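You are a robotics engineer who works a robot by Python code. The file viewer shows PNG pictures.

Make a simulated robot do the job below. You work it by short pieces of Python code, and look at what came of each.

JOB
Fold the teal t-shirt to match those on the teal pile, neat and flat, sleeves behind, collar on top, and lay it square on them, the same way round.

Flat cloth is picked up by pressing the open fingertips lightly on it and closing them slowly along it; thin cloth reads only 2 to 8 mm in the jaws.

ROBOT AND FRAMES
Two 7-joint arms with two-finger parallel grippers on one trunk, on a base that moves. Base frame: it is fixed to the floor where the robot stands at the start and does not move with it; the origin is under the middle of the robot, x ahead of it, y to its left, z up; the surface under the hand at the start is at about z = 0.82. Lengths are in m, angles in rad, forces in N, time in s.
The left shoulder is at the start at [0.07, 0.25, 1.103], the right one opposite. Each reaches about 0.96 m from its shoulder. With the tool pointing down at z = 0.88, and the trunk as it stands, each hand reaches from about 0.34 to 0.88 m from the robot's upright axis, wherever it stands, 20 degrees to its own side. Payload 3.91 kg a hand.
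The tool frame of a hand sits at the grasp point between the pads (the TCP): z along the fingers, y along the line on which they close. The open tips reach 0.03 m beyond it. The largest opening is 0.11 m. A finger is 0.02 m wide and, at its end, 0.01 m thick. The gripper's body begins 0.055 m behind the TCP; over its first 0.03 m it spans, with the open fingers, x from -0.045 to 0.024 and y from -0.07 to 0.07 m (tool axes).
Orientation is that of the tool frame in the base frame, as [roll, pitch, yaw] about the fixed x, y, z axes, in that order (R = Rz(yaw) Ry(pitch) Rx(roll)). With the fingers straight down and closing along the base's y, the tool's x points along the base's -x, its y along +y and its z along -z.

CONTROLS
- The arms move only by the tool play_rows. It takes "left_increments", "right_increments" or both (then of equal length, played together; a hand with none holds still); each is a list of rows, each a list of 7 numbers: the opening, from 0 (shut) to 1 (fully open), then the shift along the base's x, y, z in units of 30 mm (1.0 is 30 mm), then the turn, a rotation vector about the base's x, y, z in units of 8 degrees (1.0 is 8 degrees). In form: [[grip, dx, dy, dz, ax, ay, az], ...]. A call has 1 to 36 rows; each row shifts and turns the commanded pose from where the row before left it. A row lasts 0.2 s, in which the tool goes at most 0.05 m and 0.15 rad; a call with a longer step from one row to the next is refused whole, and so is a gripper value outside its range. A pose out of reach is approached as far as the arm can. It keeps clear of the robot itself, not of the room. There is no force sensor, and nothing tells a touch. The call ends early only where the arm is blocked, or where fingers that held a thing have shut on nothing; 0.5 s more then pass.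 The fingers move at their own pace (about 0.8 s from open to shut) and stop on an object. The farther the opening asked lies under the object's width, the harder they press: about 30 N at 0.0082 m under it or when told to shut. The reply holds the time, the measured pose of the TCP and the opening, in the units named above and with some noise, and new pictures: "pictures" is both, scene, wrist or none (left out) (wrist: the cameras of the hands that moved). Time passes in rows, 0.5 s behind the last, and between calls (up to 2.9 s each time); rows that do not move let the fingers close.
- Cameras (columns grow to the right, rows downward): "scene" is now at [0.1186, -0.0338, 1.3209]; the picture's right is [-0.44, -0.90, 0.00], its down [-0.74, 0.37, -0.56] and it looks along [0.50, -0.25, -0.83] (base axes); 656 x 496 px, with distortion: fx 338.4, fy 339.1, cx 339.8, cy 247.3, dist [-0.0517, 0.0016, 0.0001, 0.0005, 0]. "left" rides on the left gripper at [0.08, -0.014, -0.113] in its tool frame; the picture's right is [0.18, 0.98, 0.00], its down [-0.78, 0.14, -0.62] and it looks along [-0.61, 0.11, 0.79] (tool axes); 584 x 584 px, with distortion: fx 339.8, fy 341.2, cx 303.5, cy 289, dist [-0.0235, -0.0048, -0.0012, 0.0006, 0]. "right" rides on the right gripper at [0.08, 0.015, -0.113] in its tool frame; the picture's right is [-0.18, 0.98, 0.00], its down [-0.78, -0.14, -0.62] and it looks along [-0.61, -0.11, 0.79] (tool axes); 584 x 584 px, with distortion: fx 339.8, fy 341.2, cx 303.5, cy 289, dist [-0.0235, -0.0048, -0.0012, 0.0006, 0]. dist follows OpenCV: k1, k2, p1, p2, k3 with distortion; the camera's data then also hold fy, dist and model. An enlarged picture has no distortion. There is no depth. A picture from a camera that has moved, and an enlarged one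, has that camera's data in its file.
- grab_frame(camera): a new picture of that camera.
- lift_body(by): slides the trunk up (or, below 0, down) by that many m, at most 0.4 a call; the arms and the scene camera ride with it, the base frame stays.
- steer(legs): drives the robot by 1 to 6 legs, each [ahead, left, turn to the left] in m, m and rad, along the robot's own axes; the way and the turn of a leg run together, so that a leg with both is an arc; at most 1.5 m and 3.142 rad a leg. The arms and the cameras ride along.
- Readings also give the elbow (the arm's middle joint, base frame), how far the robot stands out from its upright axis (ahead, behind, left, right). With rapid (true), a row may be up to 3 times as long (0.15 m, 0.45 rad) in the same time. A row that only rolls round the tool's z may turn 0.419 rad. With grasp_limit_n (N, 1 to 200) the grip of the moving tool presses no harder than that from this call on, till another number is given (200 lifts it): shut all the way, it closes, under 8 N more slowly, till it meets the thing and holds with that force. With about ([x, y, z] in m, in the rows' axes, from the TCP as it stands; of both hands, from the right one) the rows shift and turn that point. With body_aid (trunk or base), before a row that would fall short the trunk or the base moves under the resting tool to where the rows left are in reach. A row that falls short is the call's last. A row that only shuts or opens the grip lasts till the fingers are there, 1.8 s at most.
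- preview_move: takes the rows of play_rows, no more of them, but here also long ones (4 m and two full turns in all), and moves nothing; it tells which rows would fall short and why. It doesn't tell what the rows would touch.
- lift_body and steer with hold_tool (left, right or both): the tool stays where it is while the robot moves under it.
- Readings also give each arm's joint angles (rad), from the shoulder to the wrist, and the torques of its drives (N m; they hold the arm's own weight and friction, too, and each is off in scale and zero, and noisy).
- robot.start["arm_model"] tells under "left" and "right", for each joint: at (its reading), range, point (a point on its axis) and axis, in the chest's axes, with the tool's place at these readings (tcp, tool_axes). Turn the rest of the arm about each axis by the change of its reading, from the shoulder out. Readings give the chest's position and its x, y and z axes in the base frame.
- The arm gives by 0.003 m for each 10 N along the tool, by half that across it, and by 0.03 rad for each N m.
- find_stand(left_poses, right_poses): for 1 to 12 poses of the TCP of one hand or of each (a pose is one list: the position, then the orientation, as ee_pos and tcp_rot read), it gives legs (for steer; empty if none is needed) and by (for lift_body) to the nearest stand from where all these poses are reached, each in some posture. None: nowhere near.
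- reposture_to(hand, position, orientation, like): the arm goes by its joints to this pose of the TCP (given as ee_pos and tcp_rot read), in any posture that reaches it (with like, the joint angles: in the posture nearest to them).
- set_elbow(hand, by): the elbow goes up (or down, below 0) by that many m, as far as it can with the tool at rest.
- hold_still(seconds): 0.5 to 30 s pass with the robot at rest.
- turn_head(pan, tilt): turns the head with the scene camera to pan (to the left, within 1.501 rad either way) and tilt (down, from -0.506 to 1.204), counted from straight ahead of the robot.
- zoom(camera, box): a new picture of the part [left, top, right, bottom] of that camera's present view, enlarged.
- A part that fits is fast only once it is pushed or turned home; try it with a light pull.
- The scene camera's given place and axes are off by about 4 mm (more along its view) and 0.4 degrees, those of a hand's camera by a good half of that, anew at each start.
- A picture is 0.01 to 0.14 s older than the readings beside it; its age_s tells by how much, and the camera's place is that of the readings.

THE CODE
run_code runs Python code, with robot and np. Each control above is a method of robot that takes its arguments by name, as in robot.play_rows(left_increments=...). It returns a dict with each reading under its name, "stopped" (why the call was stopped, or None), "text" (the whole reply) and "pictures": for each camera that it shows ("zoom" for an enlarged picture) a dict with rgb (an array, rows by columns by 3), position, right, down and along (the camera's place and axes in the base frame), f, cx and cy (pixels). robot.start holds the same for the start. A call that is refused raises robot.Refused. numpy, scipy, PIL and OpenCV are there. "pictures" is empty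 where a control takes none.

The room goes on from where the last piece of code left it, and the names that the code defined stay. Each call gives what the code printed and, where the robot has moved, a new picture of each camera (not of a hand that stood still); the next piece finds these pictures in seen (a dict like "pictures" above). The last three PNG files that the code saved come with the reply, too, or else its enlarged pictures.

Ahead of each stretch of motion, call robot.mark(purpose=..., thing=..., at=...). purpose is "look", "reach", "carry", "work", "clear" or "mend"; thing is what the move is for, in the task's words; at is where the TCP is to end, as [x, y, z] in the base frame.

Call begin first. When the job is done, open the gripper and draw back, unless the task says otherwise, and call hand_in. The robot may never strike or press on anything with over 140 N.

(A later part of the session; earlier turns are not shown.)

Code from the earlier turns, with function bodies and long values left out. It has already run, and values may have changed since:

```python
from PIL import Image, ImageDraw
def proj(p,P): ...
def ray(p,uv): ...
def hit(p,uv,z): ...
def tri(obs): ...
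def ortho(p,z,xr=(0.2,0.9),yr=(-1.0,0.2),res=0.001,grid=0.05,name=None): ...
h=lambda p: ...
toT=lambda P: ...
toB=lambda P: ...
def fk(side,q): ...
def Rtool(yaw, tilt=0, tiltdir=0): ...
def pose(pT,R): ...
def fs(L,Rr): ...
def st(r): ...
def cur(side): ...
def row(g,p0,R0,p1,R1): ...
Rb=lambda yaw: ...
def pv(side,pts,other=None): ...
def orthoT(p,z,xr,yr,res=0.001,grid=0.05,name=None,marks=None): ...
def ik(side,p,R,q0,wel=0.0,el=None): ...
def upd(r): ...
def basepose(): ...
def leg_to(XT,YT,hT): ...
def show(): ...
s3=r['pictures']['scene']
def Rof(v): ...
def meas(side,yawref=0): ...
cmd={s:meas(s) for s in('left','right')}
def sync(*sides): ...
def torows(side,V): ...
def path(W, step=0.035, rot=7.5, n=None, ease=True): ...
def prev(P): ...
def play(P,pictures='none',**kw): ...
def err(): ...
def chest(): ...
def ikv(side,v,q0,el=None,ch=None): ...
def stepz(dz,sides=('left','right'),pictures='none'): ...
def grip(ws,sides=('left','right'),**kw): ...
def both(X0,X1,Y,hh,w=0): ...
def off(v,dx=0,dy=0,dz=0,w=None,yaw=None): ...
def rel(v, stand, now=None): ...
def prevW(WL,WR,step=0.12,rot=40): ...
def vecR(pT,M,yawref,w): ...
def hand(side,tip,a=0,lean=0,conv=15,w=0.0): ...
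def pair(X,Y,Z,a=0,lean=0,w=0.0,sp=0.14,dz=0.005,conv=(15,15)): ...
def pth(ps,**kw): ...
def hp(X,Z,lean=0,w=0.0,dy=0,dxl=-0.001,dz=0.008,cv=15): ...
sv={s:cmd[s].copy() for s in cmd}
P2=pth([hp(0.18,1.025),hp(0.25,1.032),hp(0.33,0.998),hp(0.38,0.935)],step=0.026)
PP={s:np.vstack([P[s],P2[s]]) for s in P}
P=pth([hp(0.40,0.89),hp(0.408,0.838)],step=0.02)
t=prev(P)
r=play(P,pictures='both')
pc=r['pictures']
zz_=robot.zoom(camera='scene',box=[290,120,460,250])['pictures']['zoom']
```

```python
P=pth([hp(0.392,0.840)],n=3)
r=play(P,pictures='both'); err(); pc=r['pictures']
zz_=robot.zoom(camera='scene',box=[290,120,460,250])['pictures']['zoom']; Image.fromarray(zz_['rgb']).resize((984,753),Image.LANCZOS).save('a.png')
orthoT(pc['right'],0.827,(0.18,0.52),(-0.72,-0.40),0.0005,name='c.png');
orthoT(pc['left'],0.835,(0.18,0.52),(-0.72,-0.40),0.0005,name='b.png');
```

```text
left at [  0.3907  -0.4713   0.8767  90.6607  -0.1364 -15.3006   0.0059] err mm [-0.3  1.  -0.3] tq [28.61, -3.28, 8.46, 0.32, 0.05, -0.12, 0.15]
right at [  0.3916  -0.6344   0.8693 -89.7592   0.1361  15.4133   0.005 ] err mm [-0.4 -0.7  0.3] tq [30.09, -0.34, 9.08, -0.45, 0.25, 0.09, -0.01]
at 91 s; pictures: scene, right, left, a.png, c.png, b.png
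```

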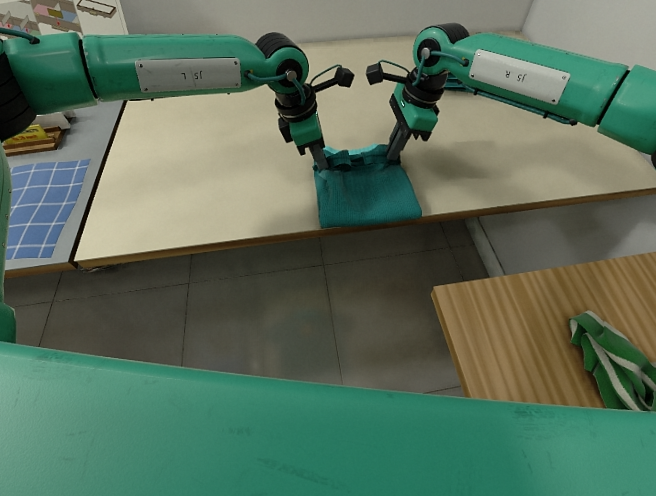

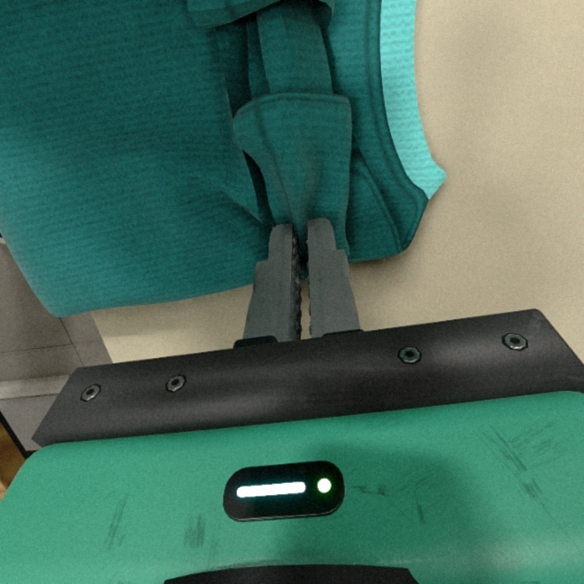

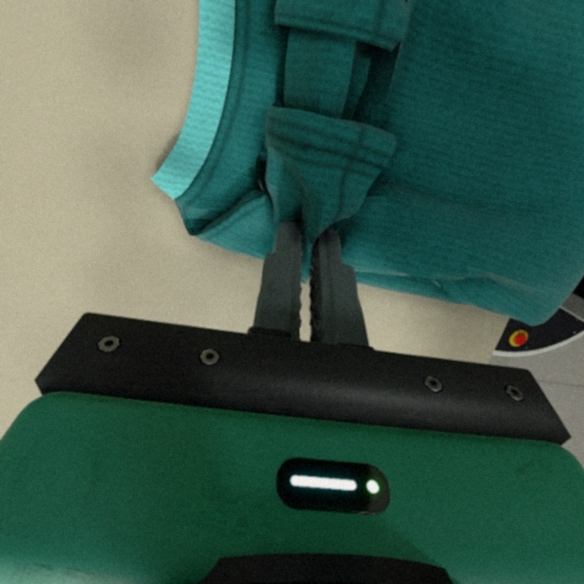

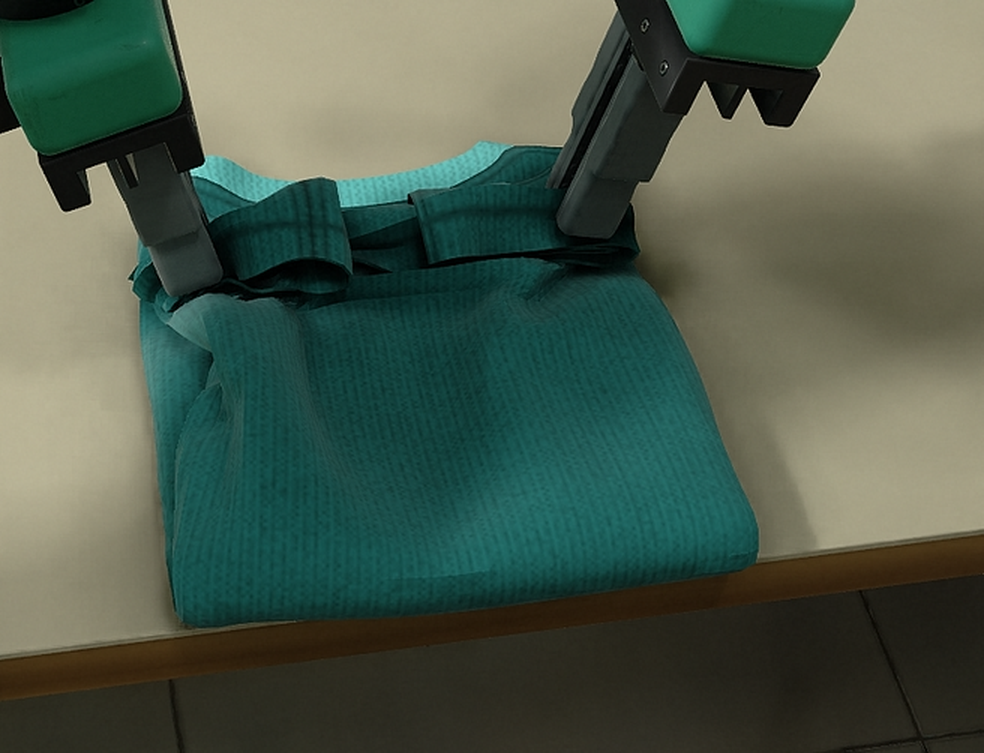

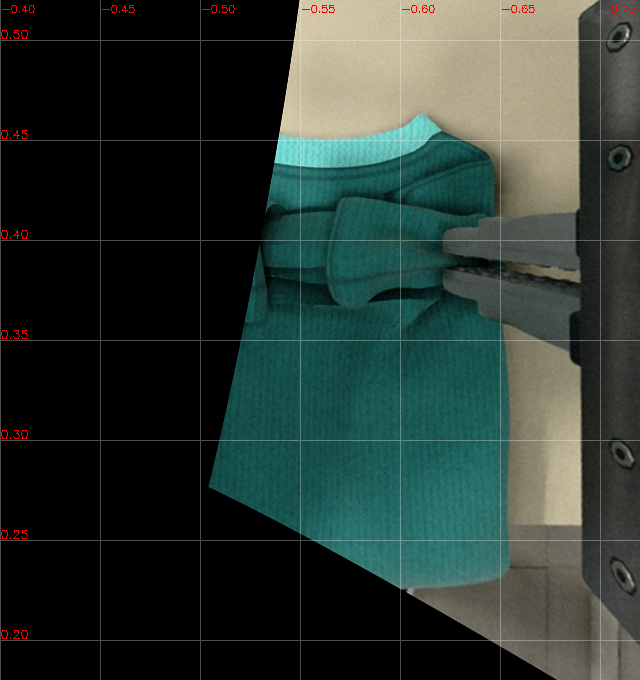

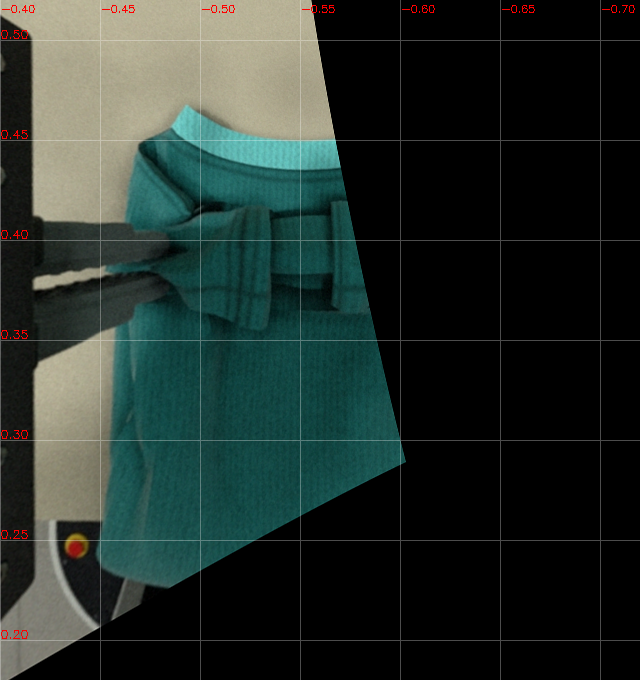

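```python
ps=[hp(0.395,0.841,w=0.02),hp(0.400,0.843,w=0.04),hp(0.408,0.843,w=0.06)]
P={'left':np.array([p[0] for p in ps]),'right':np.array([p[1] for p in ps])}
robot.mark(purpose='clear',thing='teal t-shirt: let go of the hem',at=list(toB(P['right'][-1][:3])))
r=play(P); err()
zz_=robot.zoom(camera='scene',box=[290,120,460,250])['pictures']['zoom']; Image.fromarray(zz_['rgb']).resize((984,753),Image.LANCZOS).save('a.png')
```

```text
left at [  0.4071  -0.4715   0.8796  90.7522  -0.2797 -15.3031   0.0598] err mm [ 0.1  0.7 -0.4] tq [31.01, -2.22, 8.94, 0.14, -0.09, -0.36, 0.22]
right at [  0.4072  -0.6341   0.8724 -89.7345  -0.0487  15.4125   0.0598] err mm [-0.8 -0.4  0.4] tq [31.23, -0.15, 8.88, -0.13, 0.11, -0.15, 0.04]
at 92 s; pictures: scene, right, left, a.png
```

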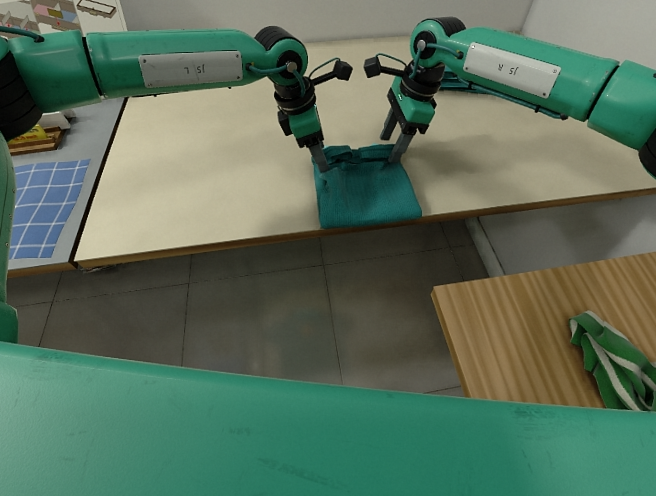

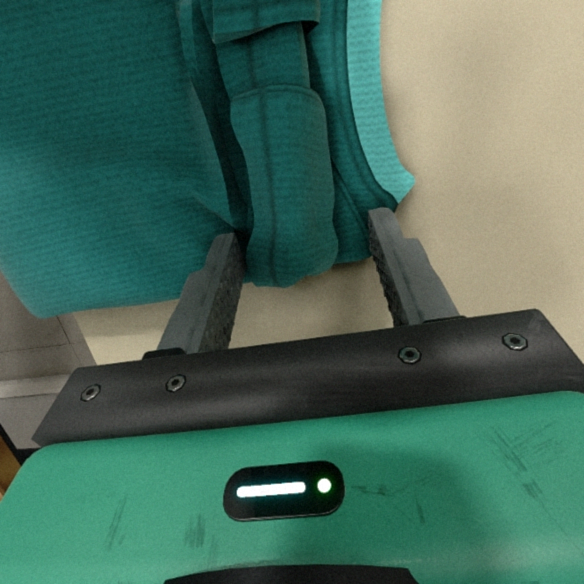

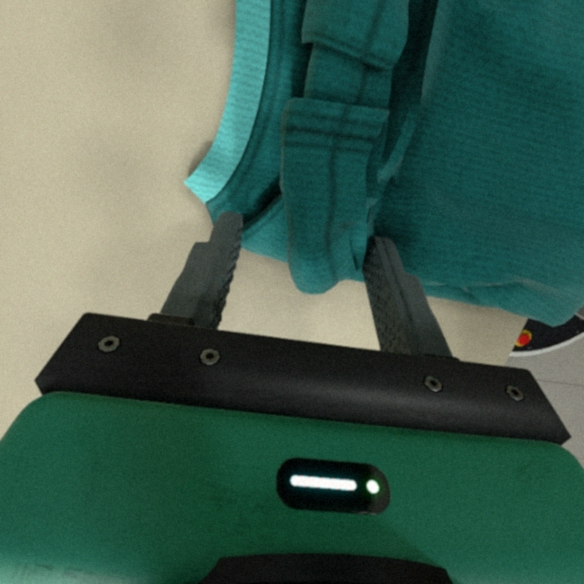

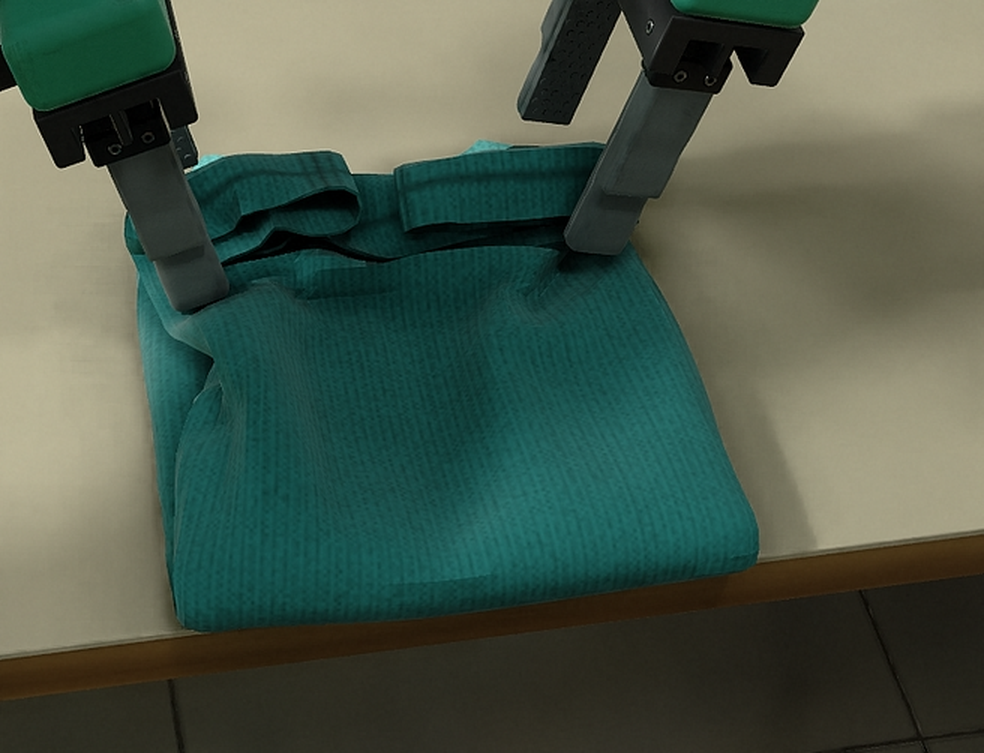

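```python
P=pth([hp(0.445,0.841,w=0.06)],step=0.012)
robot.mark(purpose='work',thing='teal t-shirt: smooth the hem flat',at=list(toB(hp(0.49,0.838)[1][:3])))
r=play(P); err()
zz_=robot.zoom(camera='scene',box=[290,120,460,250])['pictures']['zoom']; Image.fromarray(zz_['rgb']).resize((984,753),Image.LANCZOS).save('a.png')
```

```text
left at [  0.4433  -0.4717   0.8775  90.7368  -0.3957 -15.3046   0.0598] err mm [-0.7  0.6 -0.5] tq [32.23, -2.25, 9.06, 0.12, -0.11, -0.34, 0.22]
right at [  0.4444  -0.6345   0.8698 -89.784   -0.0912  15.4123   0.0598] err mm [-0.6 -0.8 -0.2] tq [32.59, -0.09, 8.35, -0.22, 0.12, -0.11, 0.04]
at 94 s; pictures: scene, right, left, a.png
```

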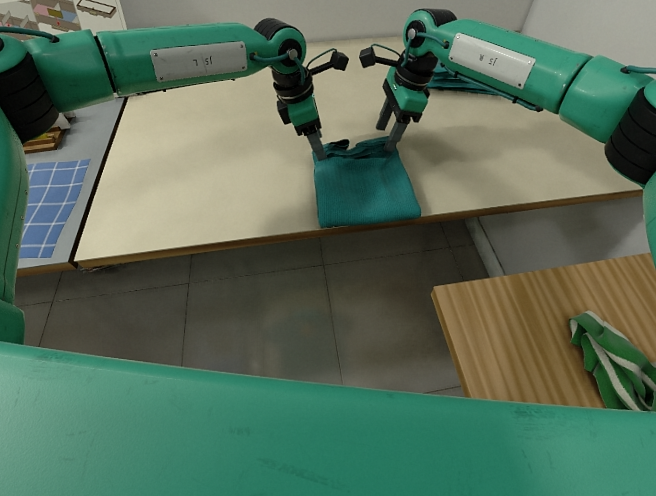

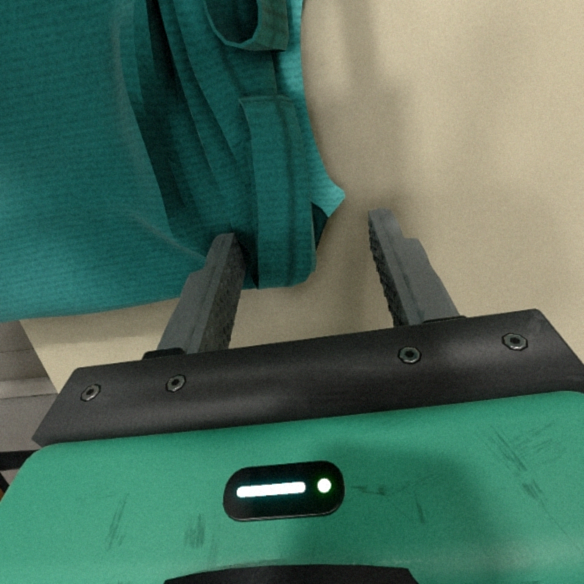

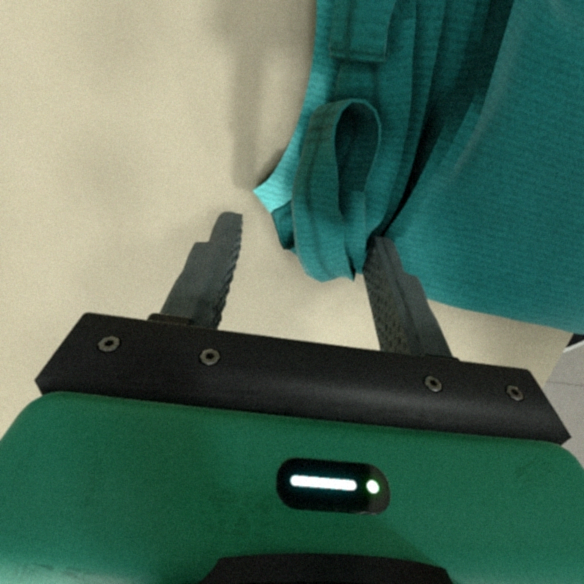

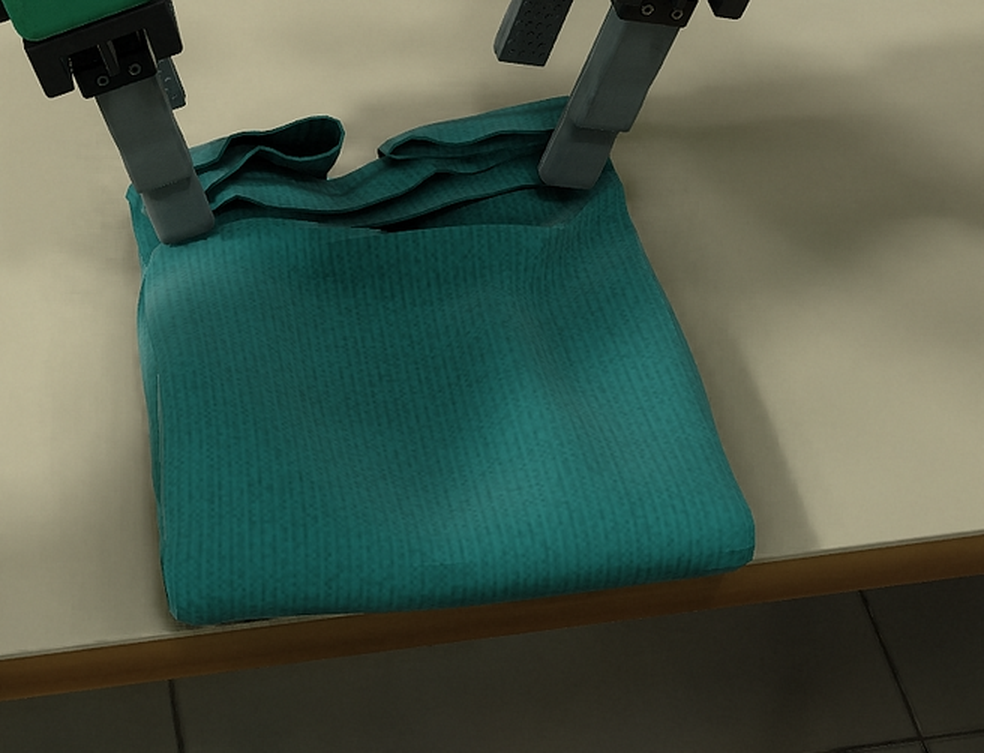

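```python
P=pth([hp(0.475,0.839,w=0.06),hp(0.505,0.836,w=0.06)],step=0.014)
print(prev(P))
r=play(P); err()
zz_=robot.zoom(camera='scene',box=[290,120,460,250])['pictures']['zoom']; Image.fromarray(zz_['rgb']).resize((984,753),Image.LANCZOS).save('a.png')
```

```text
every row is in reach
left at [  0.5041  -0.4718   0.873   90.6604  -0.135  -15.4152   0.0598] err mm [0.1 0.5 0. ] tq [34.21, -2.83, 8.45, -0.38, 0.16, -0.04, 0.18]
right at [  0.505   -0.634    0.8645 -89.7359  -0.0374  15.298    0.0598] err mm [-0.  -0.2 -0.5] tq [34.25, -0.32, 5.75, -0.32, 0.26, 0.01, 0.0]
at 97 s; pictures: scene, right, left, a.png
```

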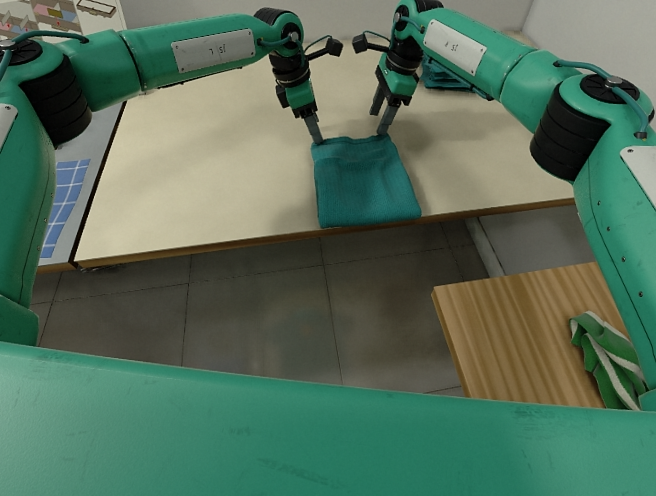

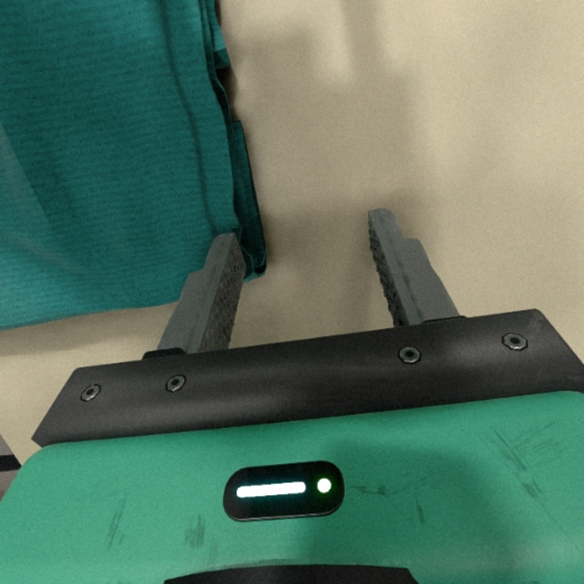

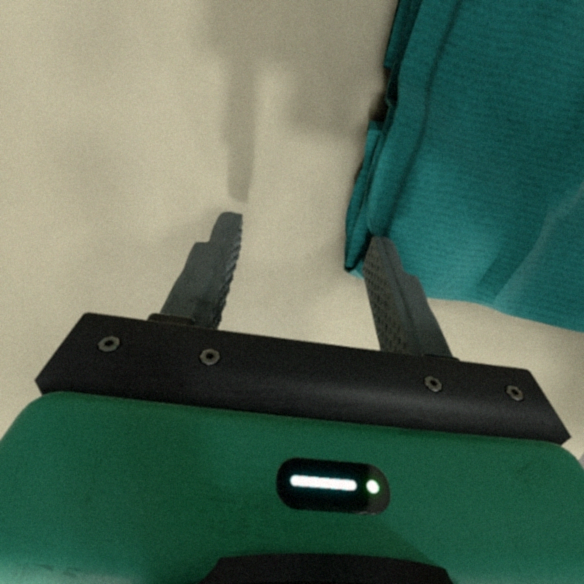

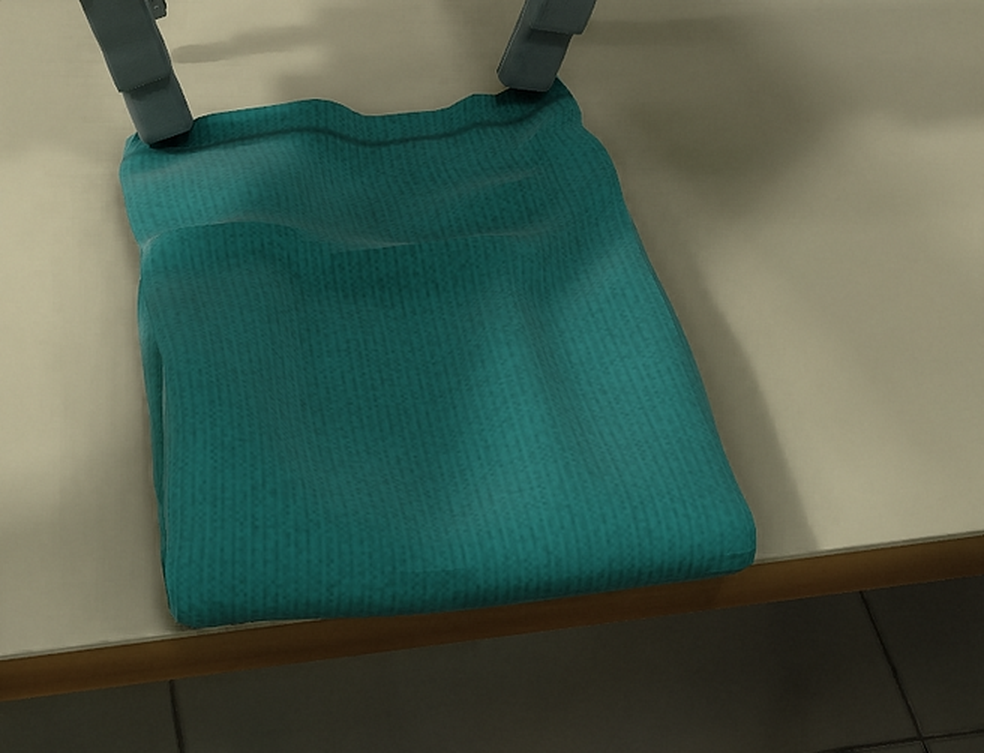

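```python
pc=dict(seen)
orthoT(pc['right'],0.835,(0.30,0.54),(-0.70,-0.50),0.0004,name='c.png');
orthoT(pc['left'],0.843,(0.30,0.54),(-0.62,-0.42),0.0004,name='b.png');
orthoT(zz_,0.835,(0.18,0.54),(-0.70,-0.40),0.0005,name='a.png');
```

```text
at 97 s; pictures: c.png, b.png, a.png
```

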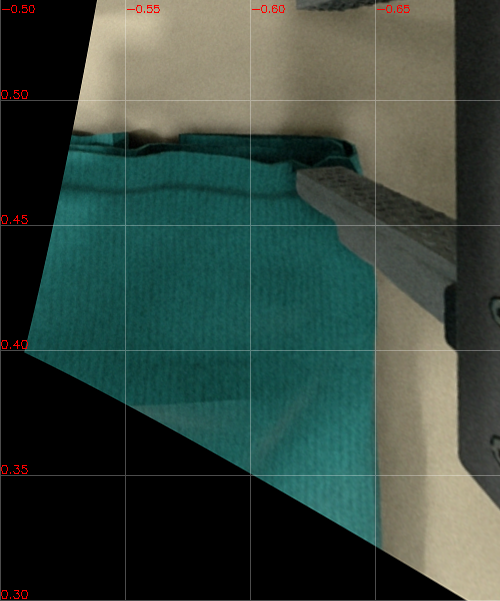

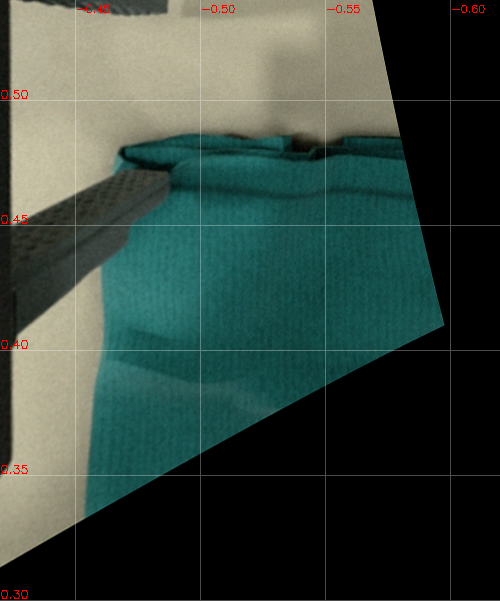

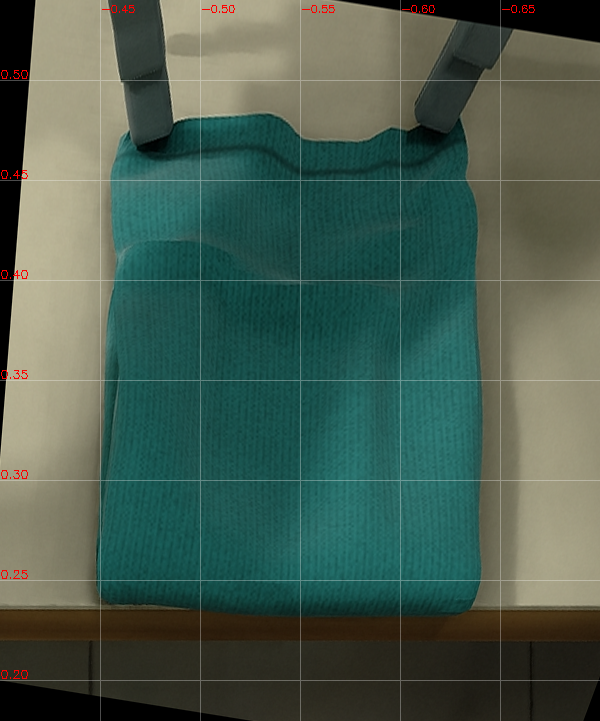

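```python
sc=robot.grab_frame(camera='scene')['pictures']['scene']
zq=robot.zoom(camera='scene',box=[410,255,480,320])['pictures']['zoom']
print(toT(hit(sc,[(435,285),(470,397),(655,251)],0.818)))
# the same corner in the right hand's picture after the first drive is not kept; use the early scene views of its front edge
print(toT(hit(s3,[(579,374),(603,408),(655,340)],0.818)))
print(tri([(sc,(435,285)),(s3,(579,374))]), toT(tri([(sc,(435,285)),(s3,(579,374))])[0]))
```

```text
[[ 0.1049 -0.6236  0.818 ]
 [-0.0718 -0.6187  0.818 ]
 [ 0.1035 -1.0548  0.818 ]]
[[ 0.1034 -0.6157  0.818 ]
 [ 0.0526 -0.6172  0.818 ]
 [ 0.1002 -0.7692  0.818 ]]
(array([ 0.2155, -0.5935,  0.8131]), [array([-1.2,  1.5]), array([ 1.1, -1.9])]) [ 0.1048 -0.6227  0.8131]
at 97 s; pictures: 233_zoom.png
```

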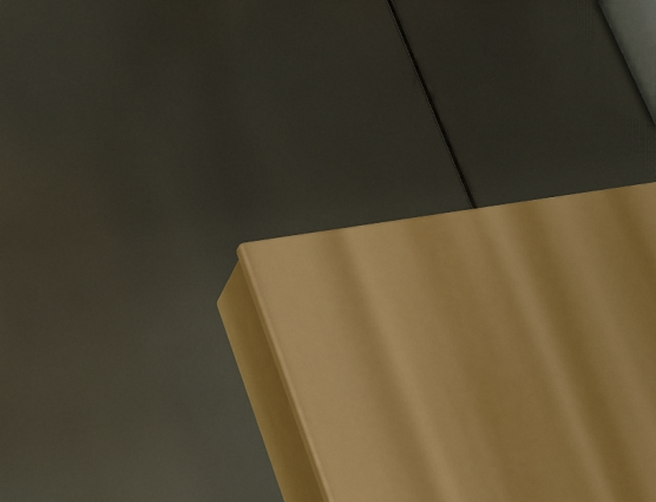

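```python
yl,yr=-0.477,-0.629
P=pth([hp(0.50,0.865,w=0.06),hp(0.43,0.90,lean=22,w=0.065),hp(0.345,0.885,lean=45,w=0.07),hp(0.332,0.858,lean=45,w=0.07)],step=0.03)
t=prev(P); print(len(P['left']),t)
if t.startswith('every'):
    robot.mark(purpose='reach',thing='teal t-shirt: fold end of the packet',at=list(toB(P['right'][-1][:3])))
    r=play(P); err(); show()
    zz_=robot.zoom(camera='scene',box=[290,120,460,250])['pictures']['zoom']; Image.fromarray(zz_['rgb']).resize((984,753),Image.LANCZOS).save('a.png')
```

```text
10 every row is in reach
left at [  0.3099  -0.4695   0.8867  84.4193  43.7019 -17.0288   0.0698] err mm [-0.6 -0.2  0.2] tq [24.5, -2.87, 7.21, 1.14, -0.59, 0.22, 0.15]
right at [  0.3108  -0.6373   0.8786 -83.6888  43.8095  16.8622   0.0698] err mm [-0.7 -0.5  0.1] tq [23.06, -0.56, 9.31, 0.69, -0.37, -0.35, -0.05]
left T [ 0.3099 -0.4695  0.8867] yaw 79.6 z [ 0.68  -0.265 -0.683] w 0.0698 q [1.754, 0.527, -2.028, 2.183, -2.52, 1.276, 0.534] elb [ 0.27 -0.09  1.16]
right T [ 0.3108 -0.6373  0.8786] yaw -79.1 z [ 0.682  0.262 -0.683] w 0.0698 q [1.499, 0.761, -1.747, 2.046, -2.402, 0.822, -0.312] elb [-0.02 -0.99  1.08]
base (array([-0.2507, -0.4024]), np.float64(-15.040958140559669)) chest z 1.1035 t 99.8 stopped None
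at 100 s; pictures: scene, right, left, a.png
```

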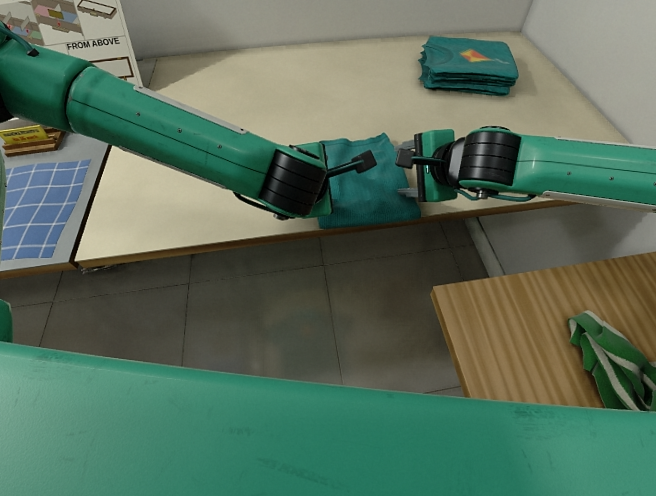

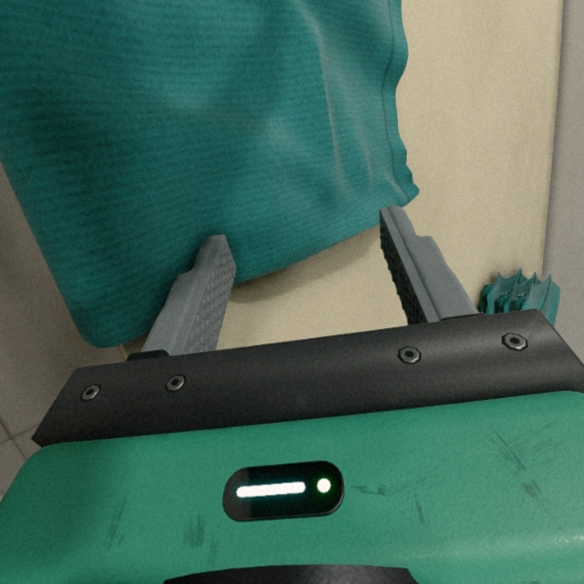

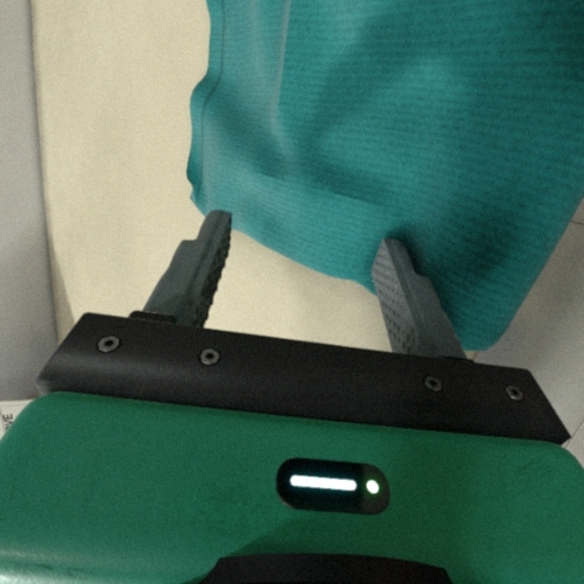

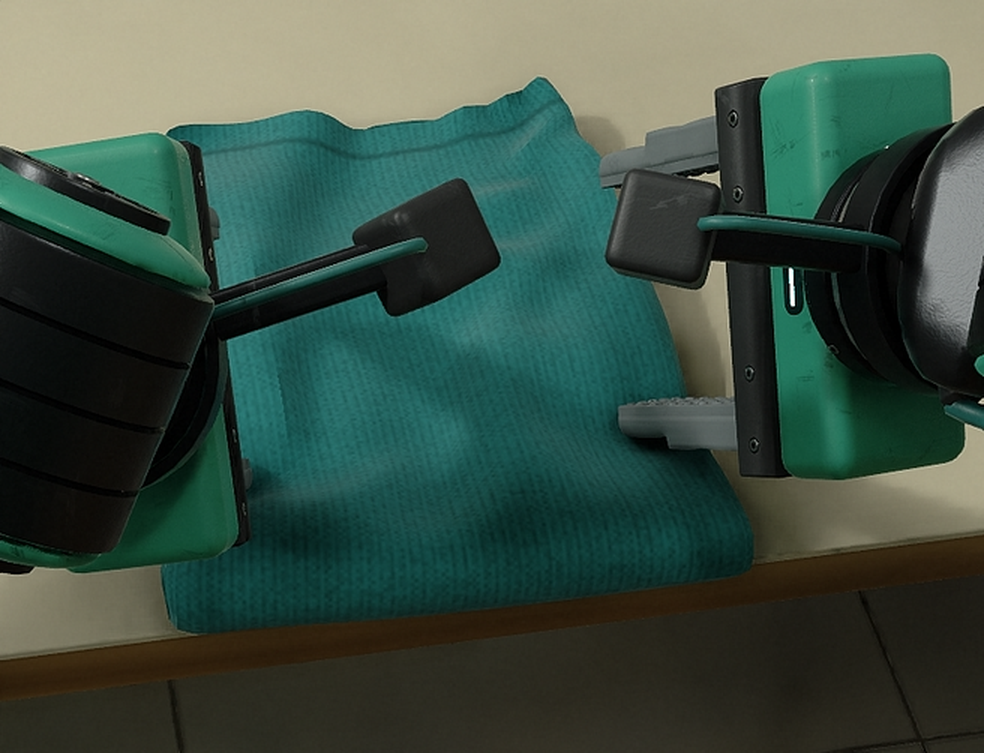

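```python
P=pth([hp(0.330,0.856,lean=45,w=0.07),hp(0.297,0.856,lean=45,w=0.07)],step=0.012)
t=prev(P); print(len(P['left']),t)
if t.startswith('every'):
    robot.mark(purpose='work',thing='teal t-shirt: slide the fold over the table edge',at=list(toB(P['right'][-1][:3])))
    r=play(P); err()
    zz_=robot.zoom(camera='scene',box=[290,130,460,260])['pictures']['zoom']; Image.fromarray(zz_['rgb']).resize((984,753),Image.LANCZOS).save('a.png')
```

```text
4 every row is in reach
left at [  0.2751  -0.4693   0.8851  84.4193  43.7019 -17.0288   0.0694] err mm [-0.4 -0.   0.6] tq [22.78, -3.43, 6.9, 1.78, -0.36, 0.22, 0.15]
right at [  0.2762  -0.6364   0.8767 -83.6888  43.8095  16.8622   0.0698] err mm [-0.4  0.4  0.2] tq [21.57, -0.53, 8.62, 1.08, -0.35, -0.33, -0.02]
at 101 s; pictures: scene, right, left, a.png
```

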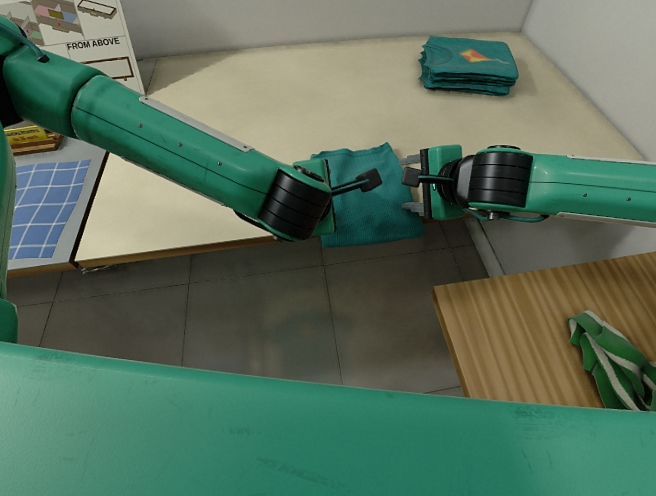

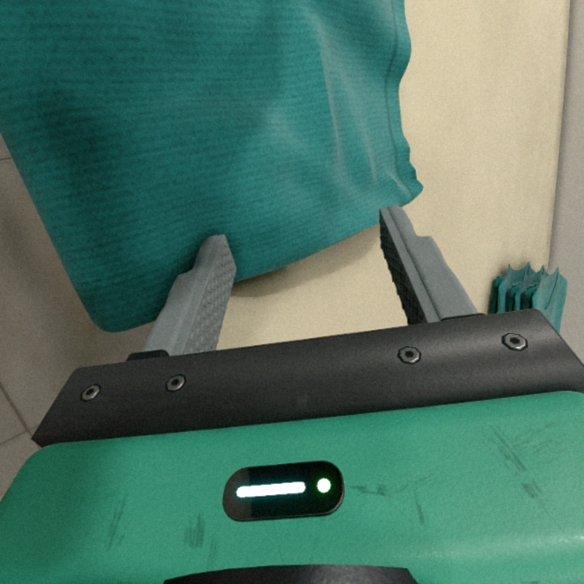

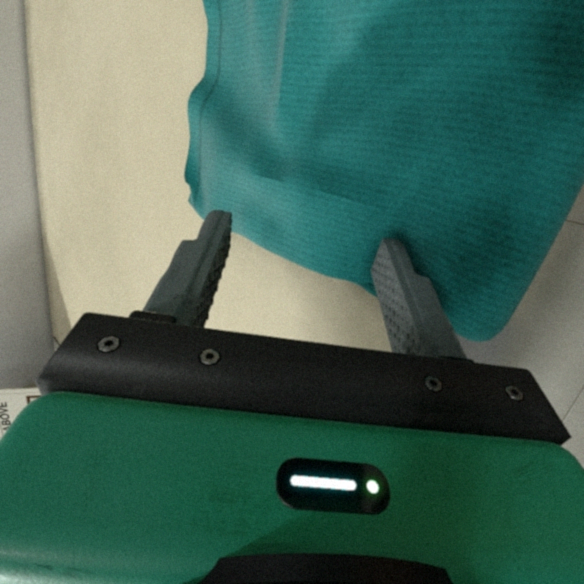

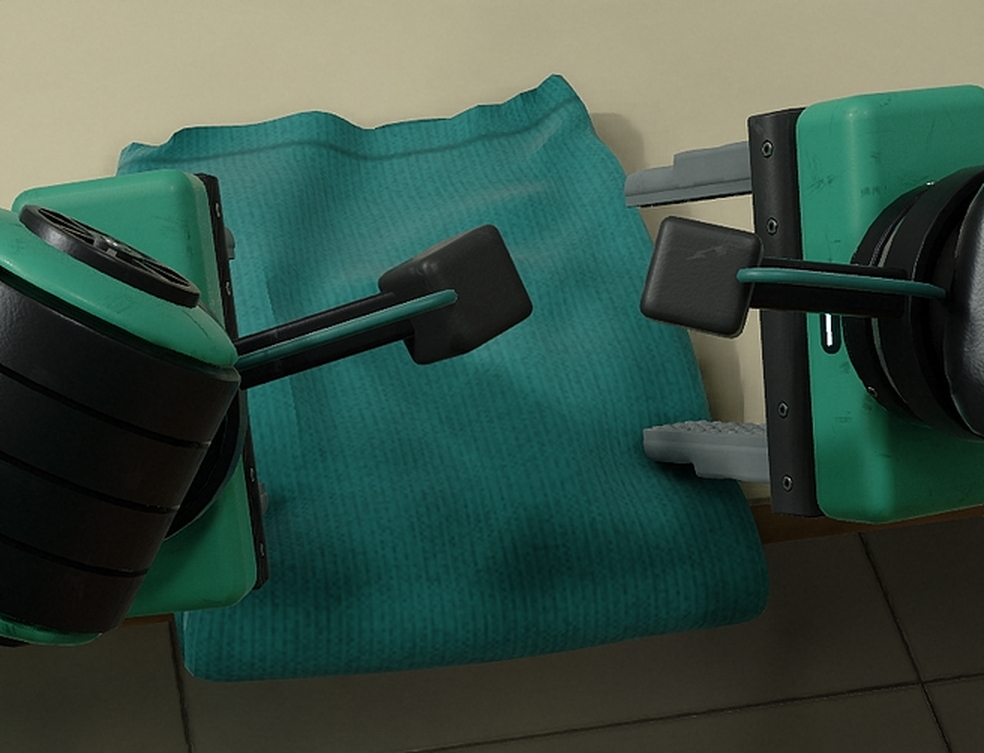

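```python
pc=dict(seen)
def line(p,uv):
    o=toT(p['position']); r=toT(ray(p,[uv])[0]); out=[]
    for z_ in (0.80,0.815,0.83): t=(z_-o[2])/r[2]; out.append(np.round((o+t*r)[:2],4))
    return np.round(o,3),out
for uv in [(20,165),(50,230),(90,315),(112,331)]: print('R',line(pc['right'],uv))
for uv in [(575,205),(540,272),(500,332),(478,339)]: print('L',line(pc['left'],uv))
for uv in [(215,681),(300,680),(480,662),(700,630),(760,612)]: print('S',line(zz_,(uv[0]/1.5,uv[1]/1.5)))
print('edge',line(zz_,(50/1.5,652/1.5)),line(pc['right'],(150,325)))
X,e_=tri([(pc['right'],(107,328)),(zz_,(757/1.5,610/1.5))]);print(toT(X),e_)
X,e_=tri([(pc['left'],(487,336)),(zz_,(195/1.5,672/1.5))]);print(toT(X),e_)
```

```text
R (array([ 0.194, -0.589,  0.979]), [array([ 0.206 , -0.5756]), array([ 0.2051, -0.5767]), array([ 0.2041, -0.5779])])
R (array([ 0.194, -0.589,  0.979]), [array([ 0.2065, -0.6022]), array([ 0.2055, -0.6012]), array([ 0.2045, -0.6001])])
R (array([ 0.194, -0.589,  0.979]), [array([ 0.2071, -0.6433]), array([ 0.2061, -0.6388]), array([ 0.205 , -0.6343])])
R (array([ 0.194, -0.589,  0.979]), [array([ 0.2129, -0.6549]), array([ 0.2113, -0.6494]), array([ 0.2098, -0.644 ])])
L (array([ 0.194, -0.517,  0.989]), [array([ 0.204 , -0.5177]), array([ 0.2033, -0.5176]), array([ 0.2025, -0.5175])])
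L (array([ 0.194, -0.517,  0.989]), [array([ 0.2054, -0.4861]), array([ 0.2045, -0.4885]), array([ 0.2037, -0.4909])])
L (array([ 0.194, -0.517,  0.989]), [array([ 0.21  , -0.4513]), array([ 0.2088, -0.4565]), array([ 0.2076, -0.4617])])
L (array([ 0.194, -0.517,  0.989]), [array([ 0.218 , -0.4429]), array([ 0.2162, -0.4487]), array([ 0.2143, -0.4546])])
S (array([-0.127, -0.427,  1.321]), [array([ 0.2188, -0.4584]), array([ 0.2088, -0.4575]), array([ 0.1988, -0.4565])])
S (array([-0.127, -0.427,  1.321]), [array([ 0.2148, -0.4855]), array([ 0.2049, -0.4839]), array([ 0.1951, -0.4822])])
S (array([-0.127, -0.427,  1.321]), [array([ 0.2124, -0.5445]), array([ 0.2026, -0.5411]), array([ 0.1928, -0.5377])])
S (array([-0.127, -0.427,  1.321]), [array([ 0.2133, -0.6186]), array([ 0.2035, -0.6131]), array([ 0.1937, -0.6076])])
S (array([-0.127, -0.427,  1.321]), [array([ 0.2172, -0.6402]), array([ 0.2073, -0.6341]), array([ 0.1974, -0.6279])])
edge (array([-0.127, -0.427,  1.321]), [array([ 0.2386, -0.4068]), array([ 0.2281, -0.4073]), array([ 0.2175, -0.4079])]) (array([ 0.194, -0.589,  0.979]), [array([ 0.2303, -0.6601]), array([ 0.2273, -0.6542]), array([ 0.2243, -0.6483])])
[ 0.2107 -0.6413  0.8125] [array([ -4.9, -13.7]), array([13.3, -3. ])]
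[ 0.2132 -0.4518  0.8148] [array([-0.3,  0.1]), array([0.2, 0.2])]
at 101 s; pictures: none, as the robot has not moved
```

```python
P=pth([hp(0.285,0.878,lean=45,w=0.075),hp(0.235,0.882,lean=45,w=0.08),hp(0.210,0.856,lean=45,w=0.08),hp(0.226,0.835,lean=45,w=0.08),hp(0.245,0.817,lean=45,w=0.08)],step=0.022)
t=prev(P); print(len(P['left']),t)
print(np.round(P['right'][:,[0,2]]+[0.0205-0.0283,-0.0205-0.0283],3))
```

```text
9 every row is in reach
[[0.266 0.838]
 [0.251 0.851]
 [0.23  0.853]
 [0.21  0.854]
 [0.191 0.845]
 [0.182 0.827]
 [0.194 0.81 ]
 [0.209 0.796]
 [0.217 0.789]]
at 101 s; pictures: scene
```

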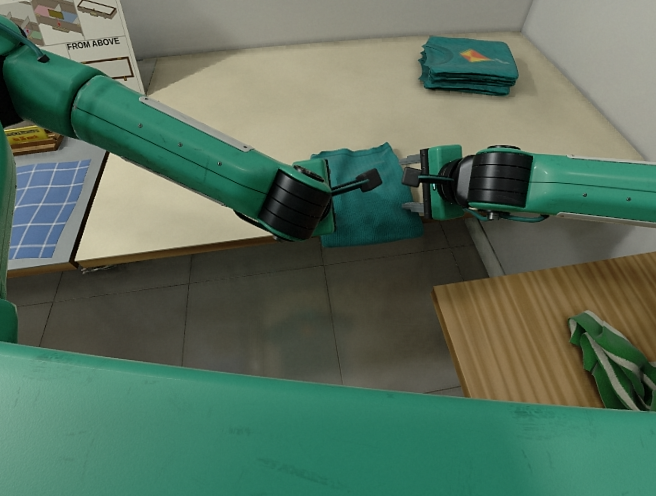

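```python
yl,yr=-0.476,-0.626
P=pth([hp(0.285,0.878,lean=45,w=0.075),hp(0.235,0.882,lean=45,w=0.08),hp(0.210,0.856,lean=45,w=0.08),hp(0.226,0.835,lean=45,w=0.08),hp(0.245,0.817,lean=45,w=0.08)],step=0.02)
robot.mark(purpose='reach',thing='teal t-shirt: fold end of the packet',at=list(toB(P['right'][-1][:3])))
r=play(P); err(); show()
```

```text
left at [  0.223   -0.4683   0.845   84.441   43.4599 -17.1018   0.08  ] err mm [-0.5 -0.  -0.5] tq [23.6, -2.05, 6.74, 2.97, -0.85, 0.52, 0.2]
right at [  0.2238  -0.6343   0.8368 -83.2835  43.6051  17.0268   0.0797] err mm [-0.7 -0.6 -0.7] tq [18.95, 1.24, 8.25, 2.78, -0.63, -0.23, 0.0]
left T [ 0.223  -0.4683  0.845 ] yaw 79.6 z [ 0.677 -0.267 -0.686] w 0.08 q [1.658, 0.41, -2.084, 2.327, -2.639, 1.484, 0.745] elb [ 0.28 -0.13  1.13]
right T [ 0.2238 -0.6343  0.8368] yaw -78.8 z [ 0.679  0.265 -0.684] w 0.0797 q [1.384, 0.866, -1.792, 2.262, -2.653, 0.895, -0.164] elb [-0.06 -1.01  1.05]
base (array([-0.2507, -0.4024]), np.float64(-15.040958140559669)) chest z 1.1031 t 103.7 stopped None
at 104 s; pictures: scene, right, left
```

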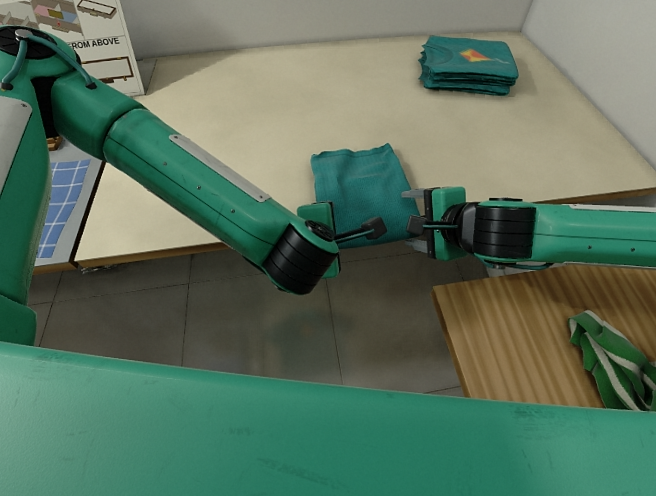

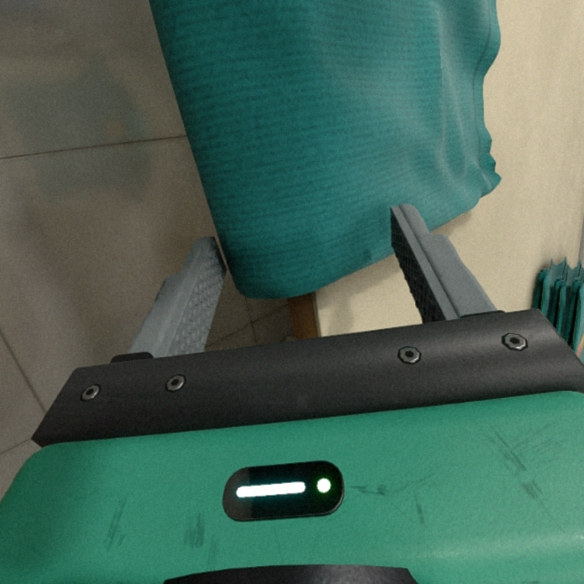

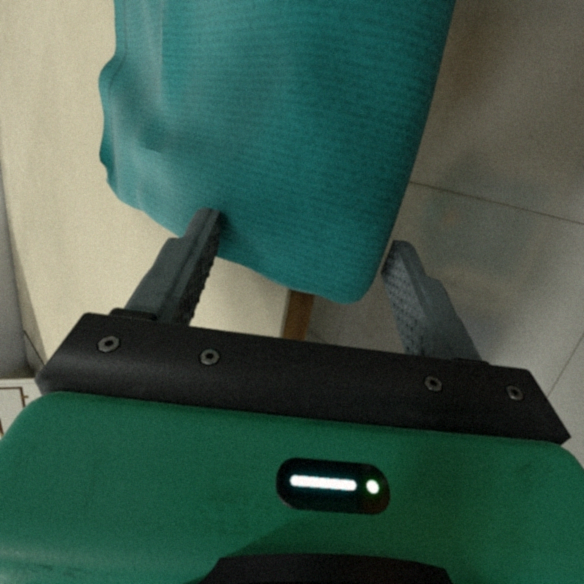

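```python
ps=[hp(0.247,0.824,lean=45,w=0.072),hp(0.248,0.832,lean=45,w=0.058),hp(0.247,0.837,lean=45,w=0.044),hp(0.245,0.839,lean=45,w=0.03),hp(0.243,0.839,lean=45,w=0.016),hp(0.242,0.839,lean=45,w=0.0),hp(0.242,0.839,lean=45,w=0.0)]
P={'left':np.array([p[0] for p in ps]),'right':np.array([p[1] for p in ps])}
robot.mark(purpose='work',thing='teal t-shirt: clamp the fold',at=list(toB(P['right'][-1][:3])))
r=play(P); err()
robot.zoom(camera='right',box=[190,150,410,370]);robot.zoom(camera='left',box=[200,150,420,370]);robot.zoom(camera='scene',box=[290,130,460,260]);
```

```text
left at [  0.2196  -0.4678   0.8669  84.4059  43.5865 -17.0211   0.0081] err mm [-1.   0.4 -0.6] tq [22.43, -1.91, 6.33, 2.49, -0.84, 0.66, 0.21]
right at [  0.221   -0.6338   0.8595 -83.3741  43.7865  17.31     0.0077] err mm [-0.5 -0.   0. ] tq [19.06, 0.55, 8.17, 1.85, -0.55, -0.14, 0.0]
at 106 s; pictures: scene, right, left, 247_zoom.png, 248_zoom.png, 249_zoom.png
```

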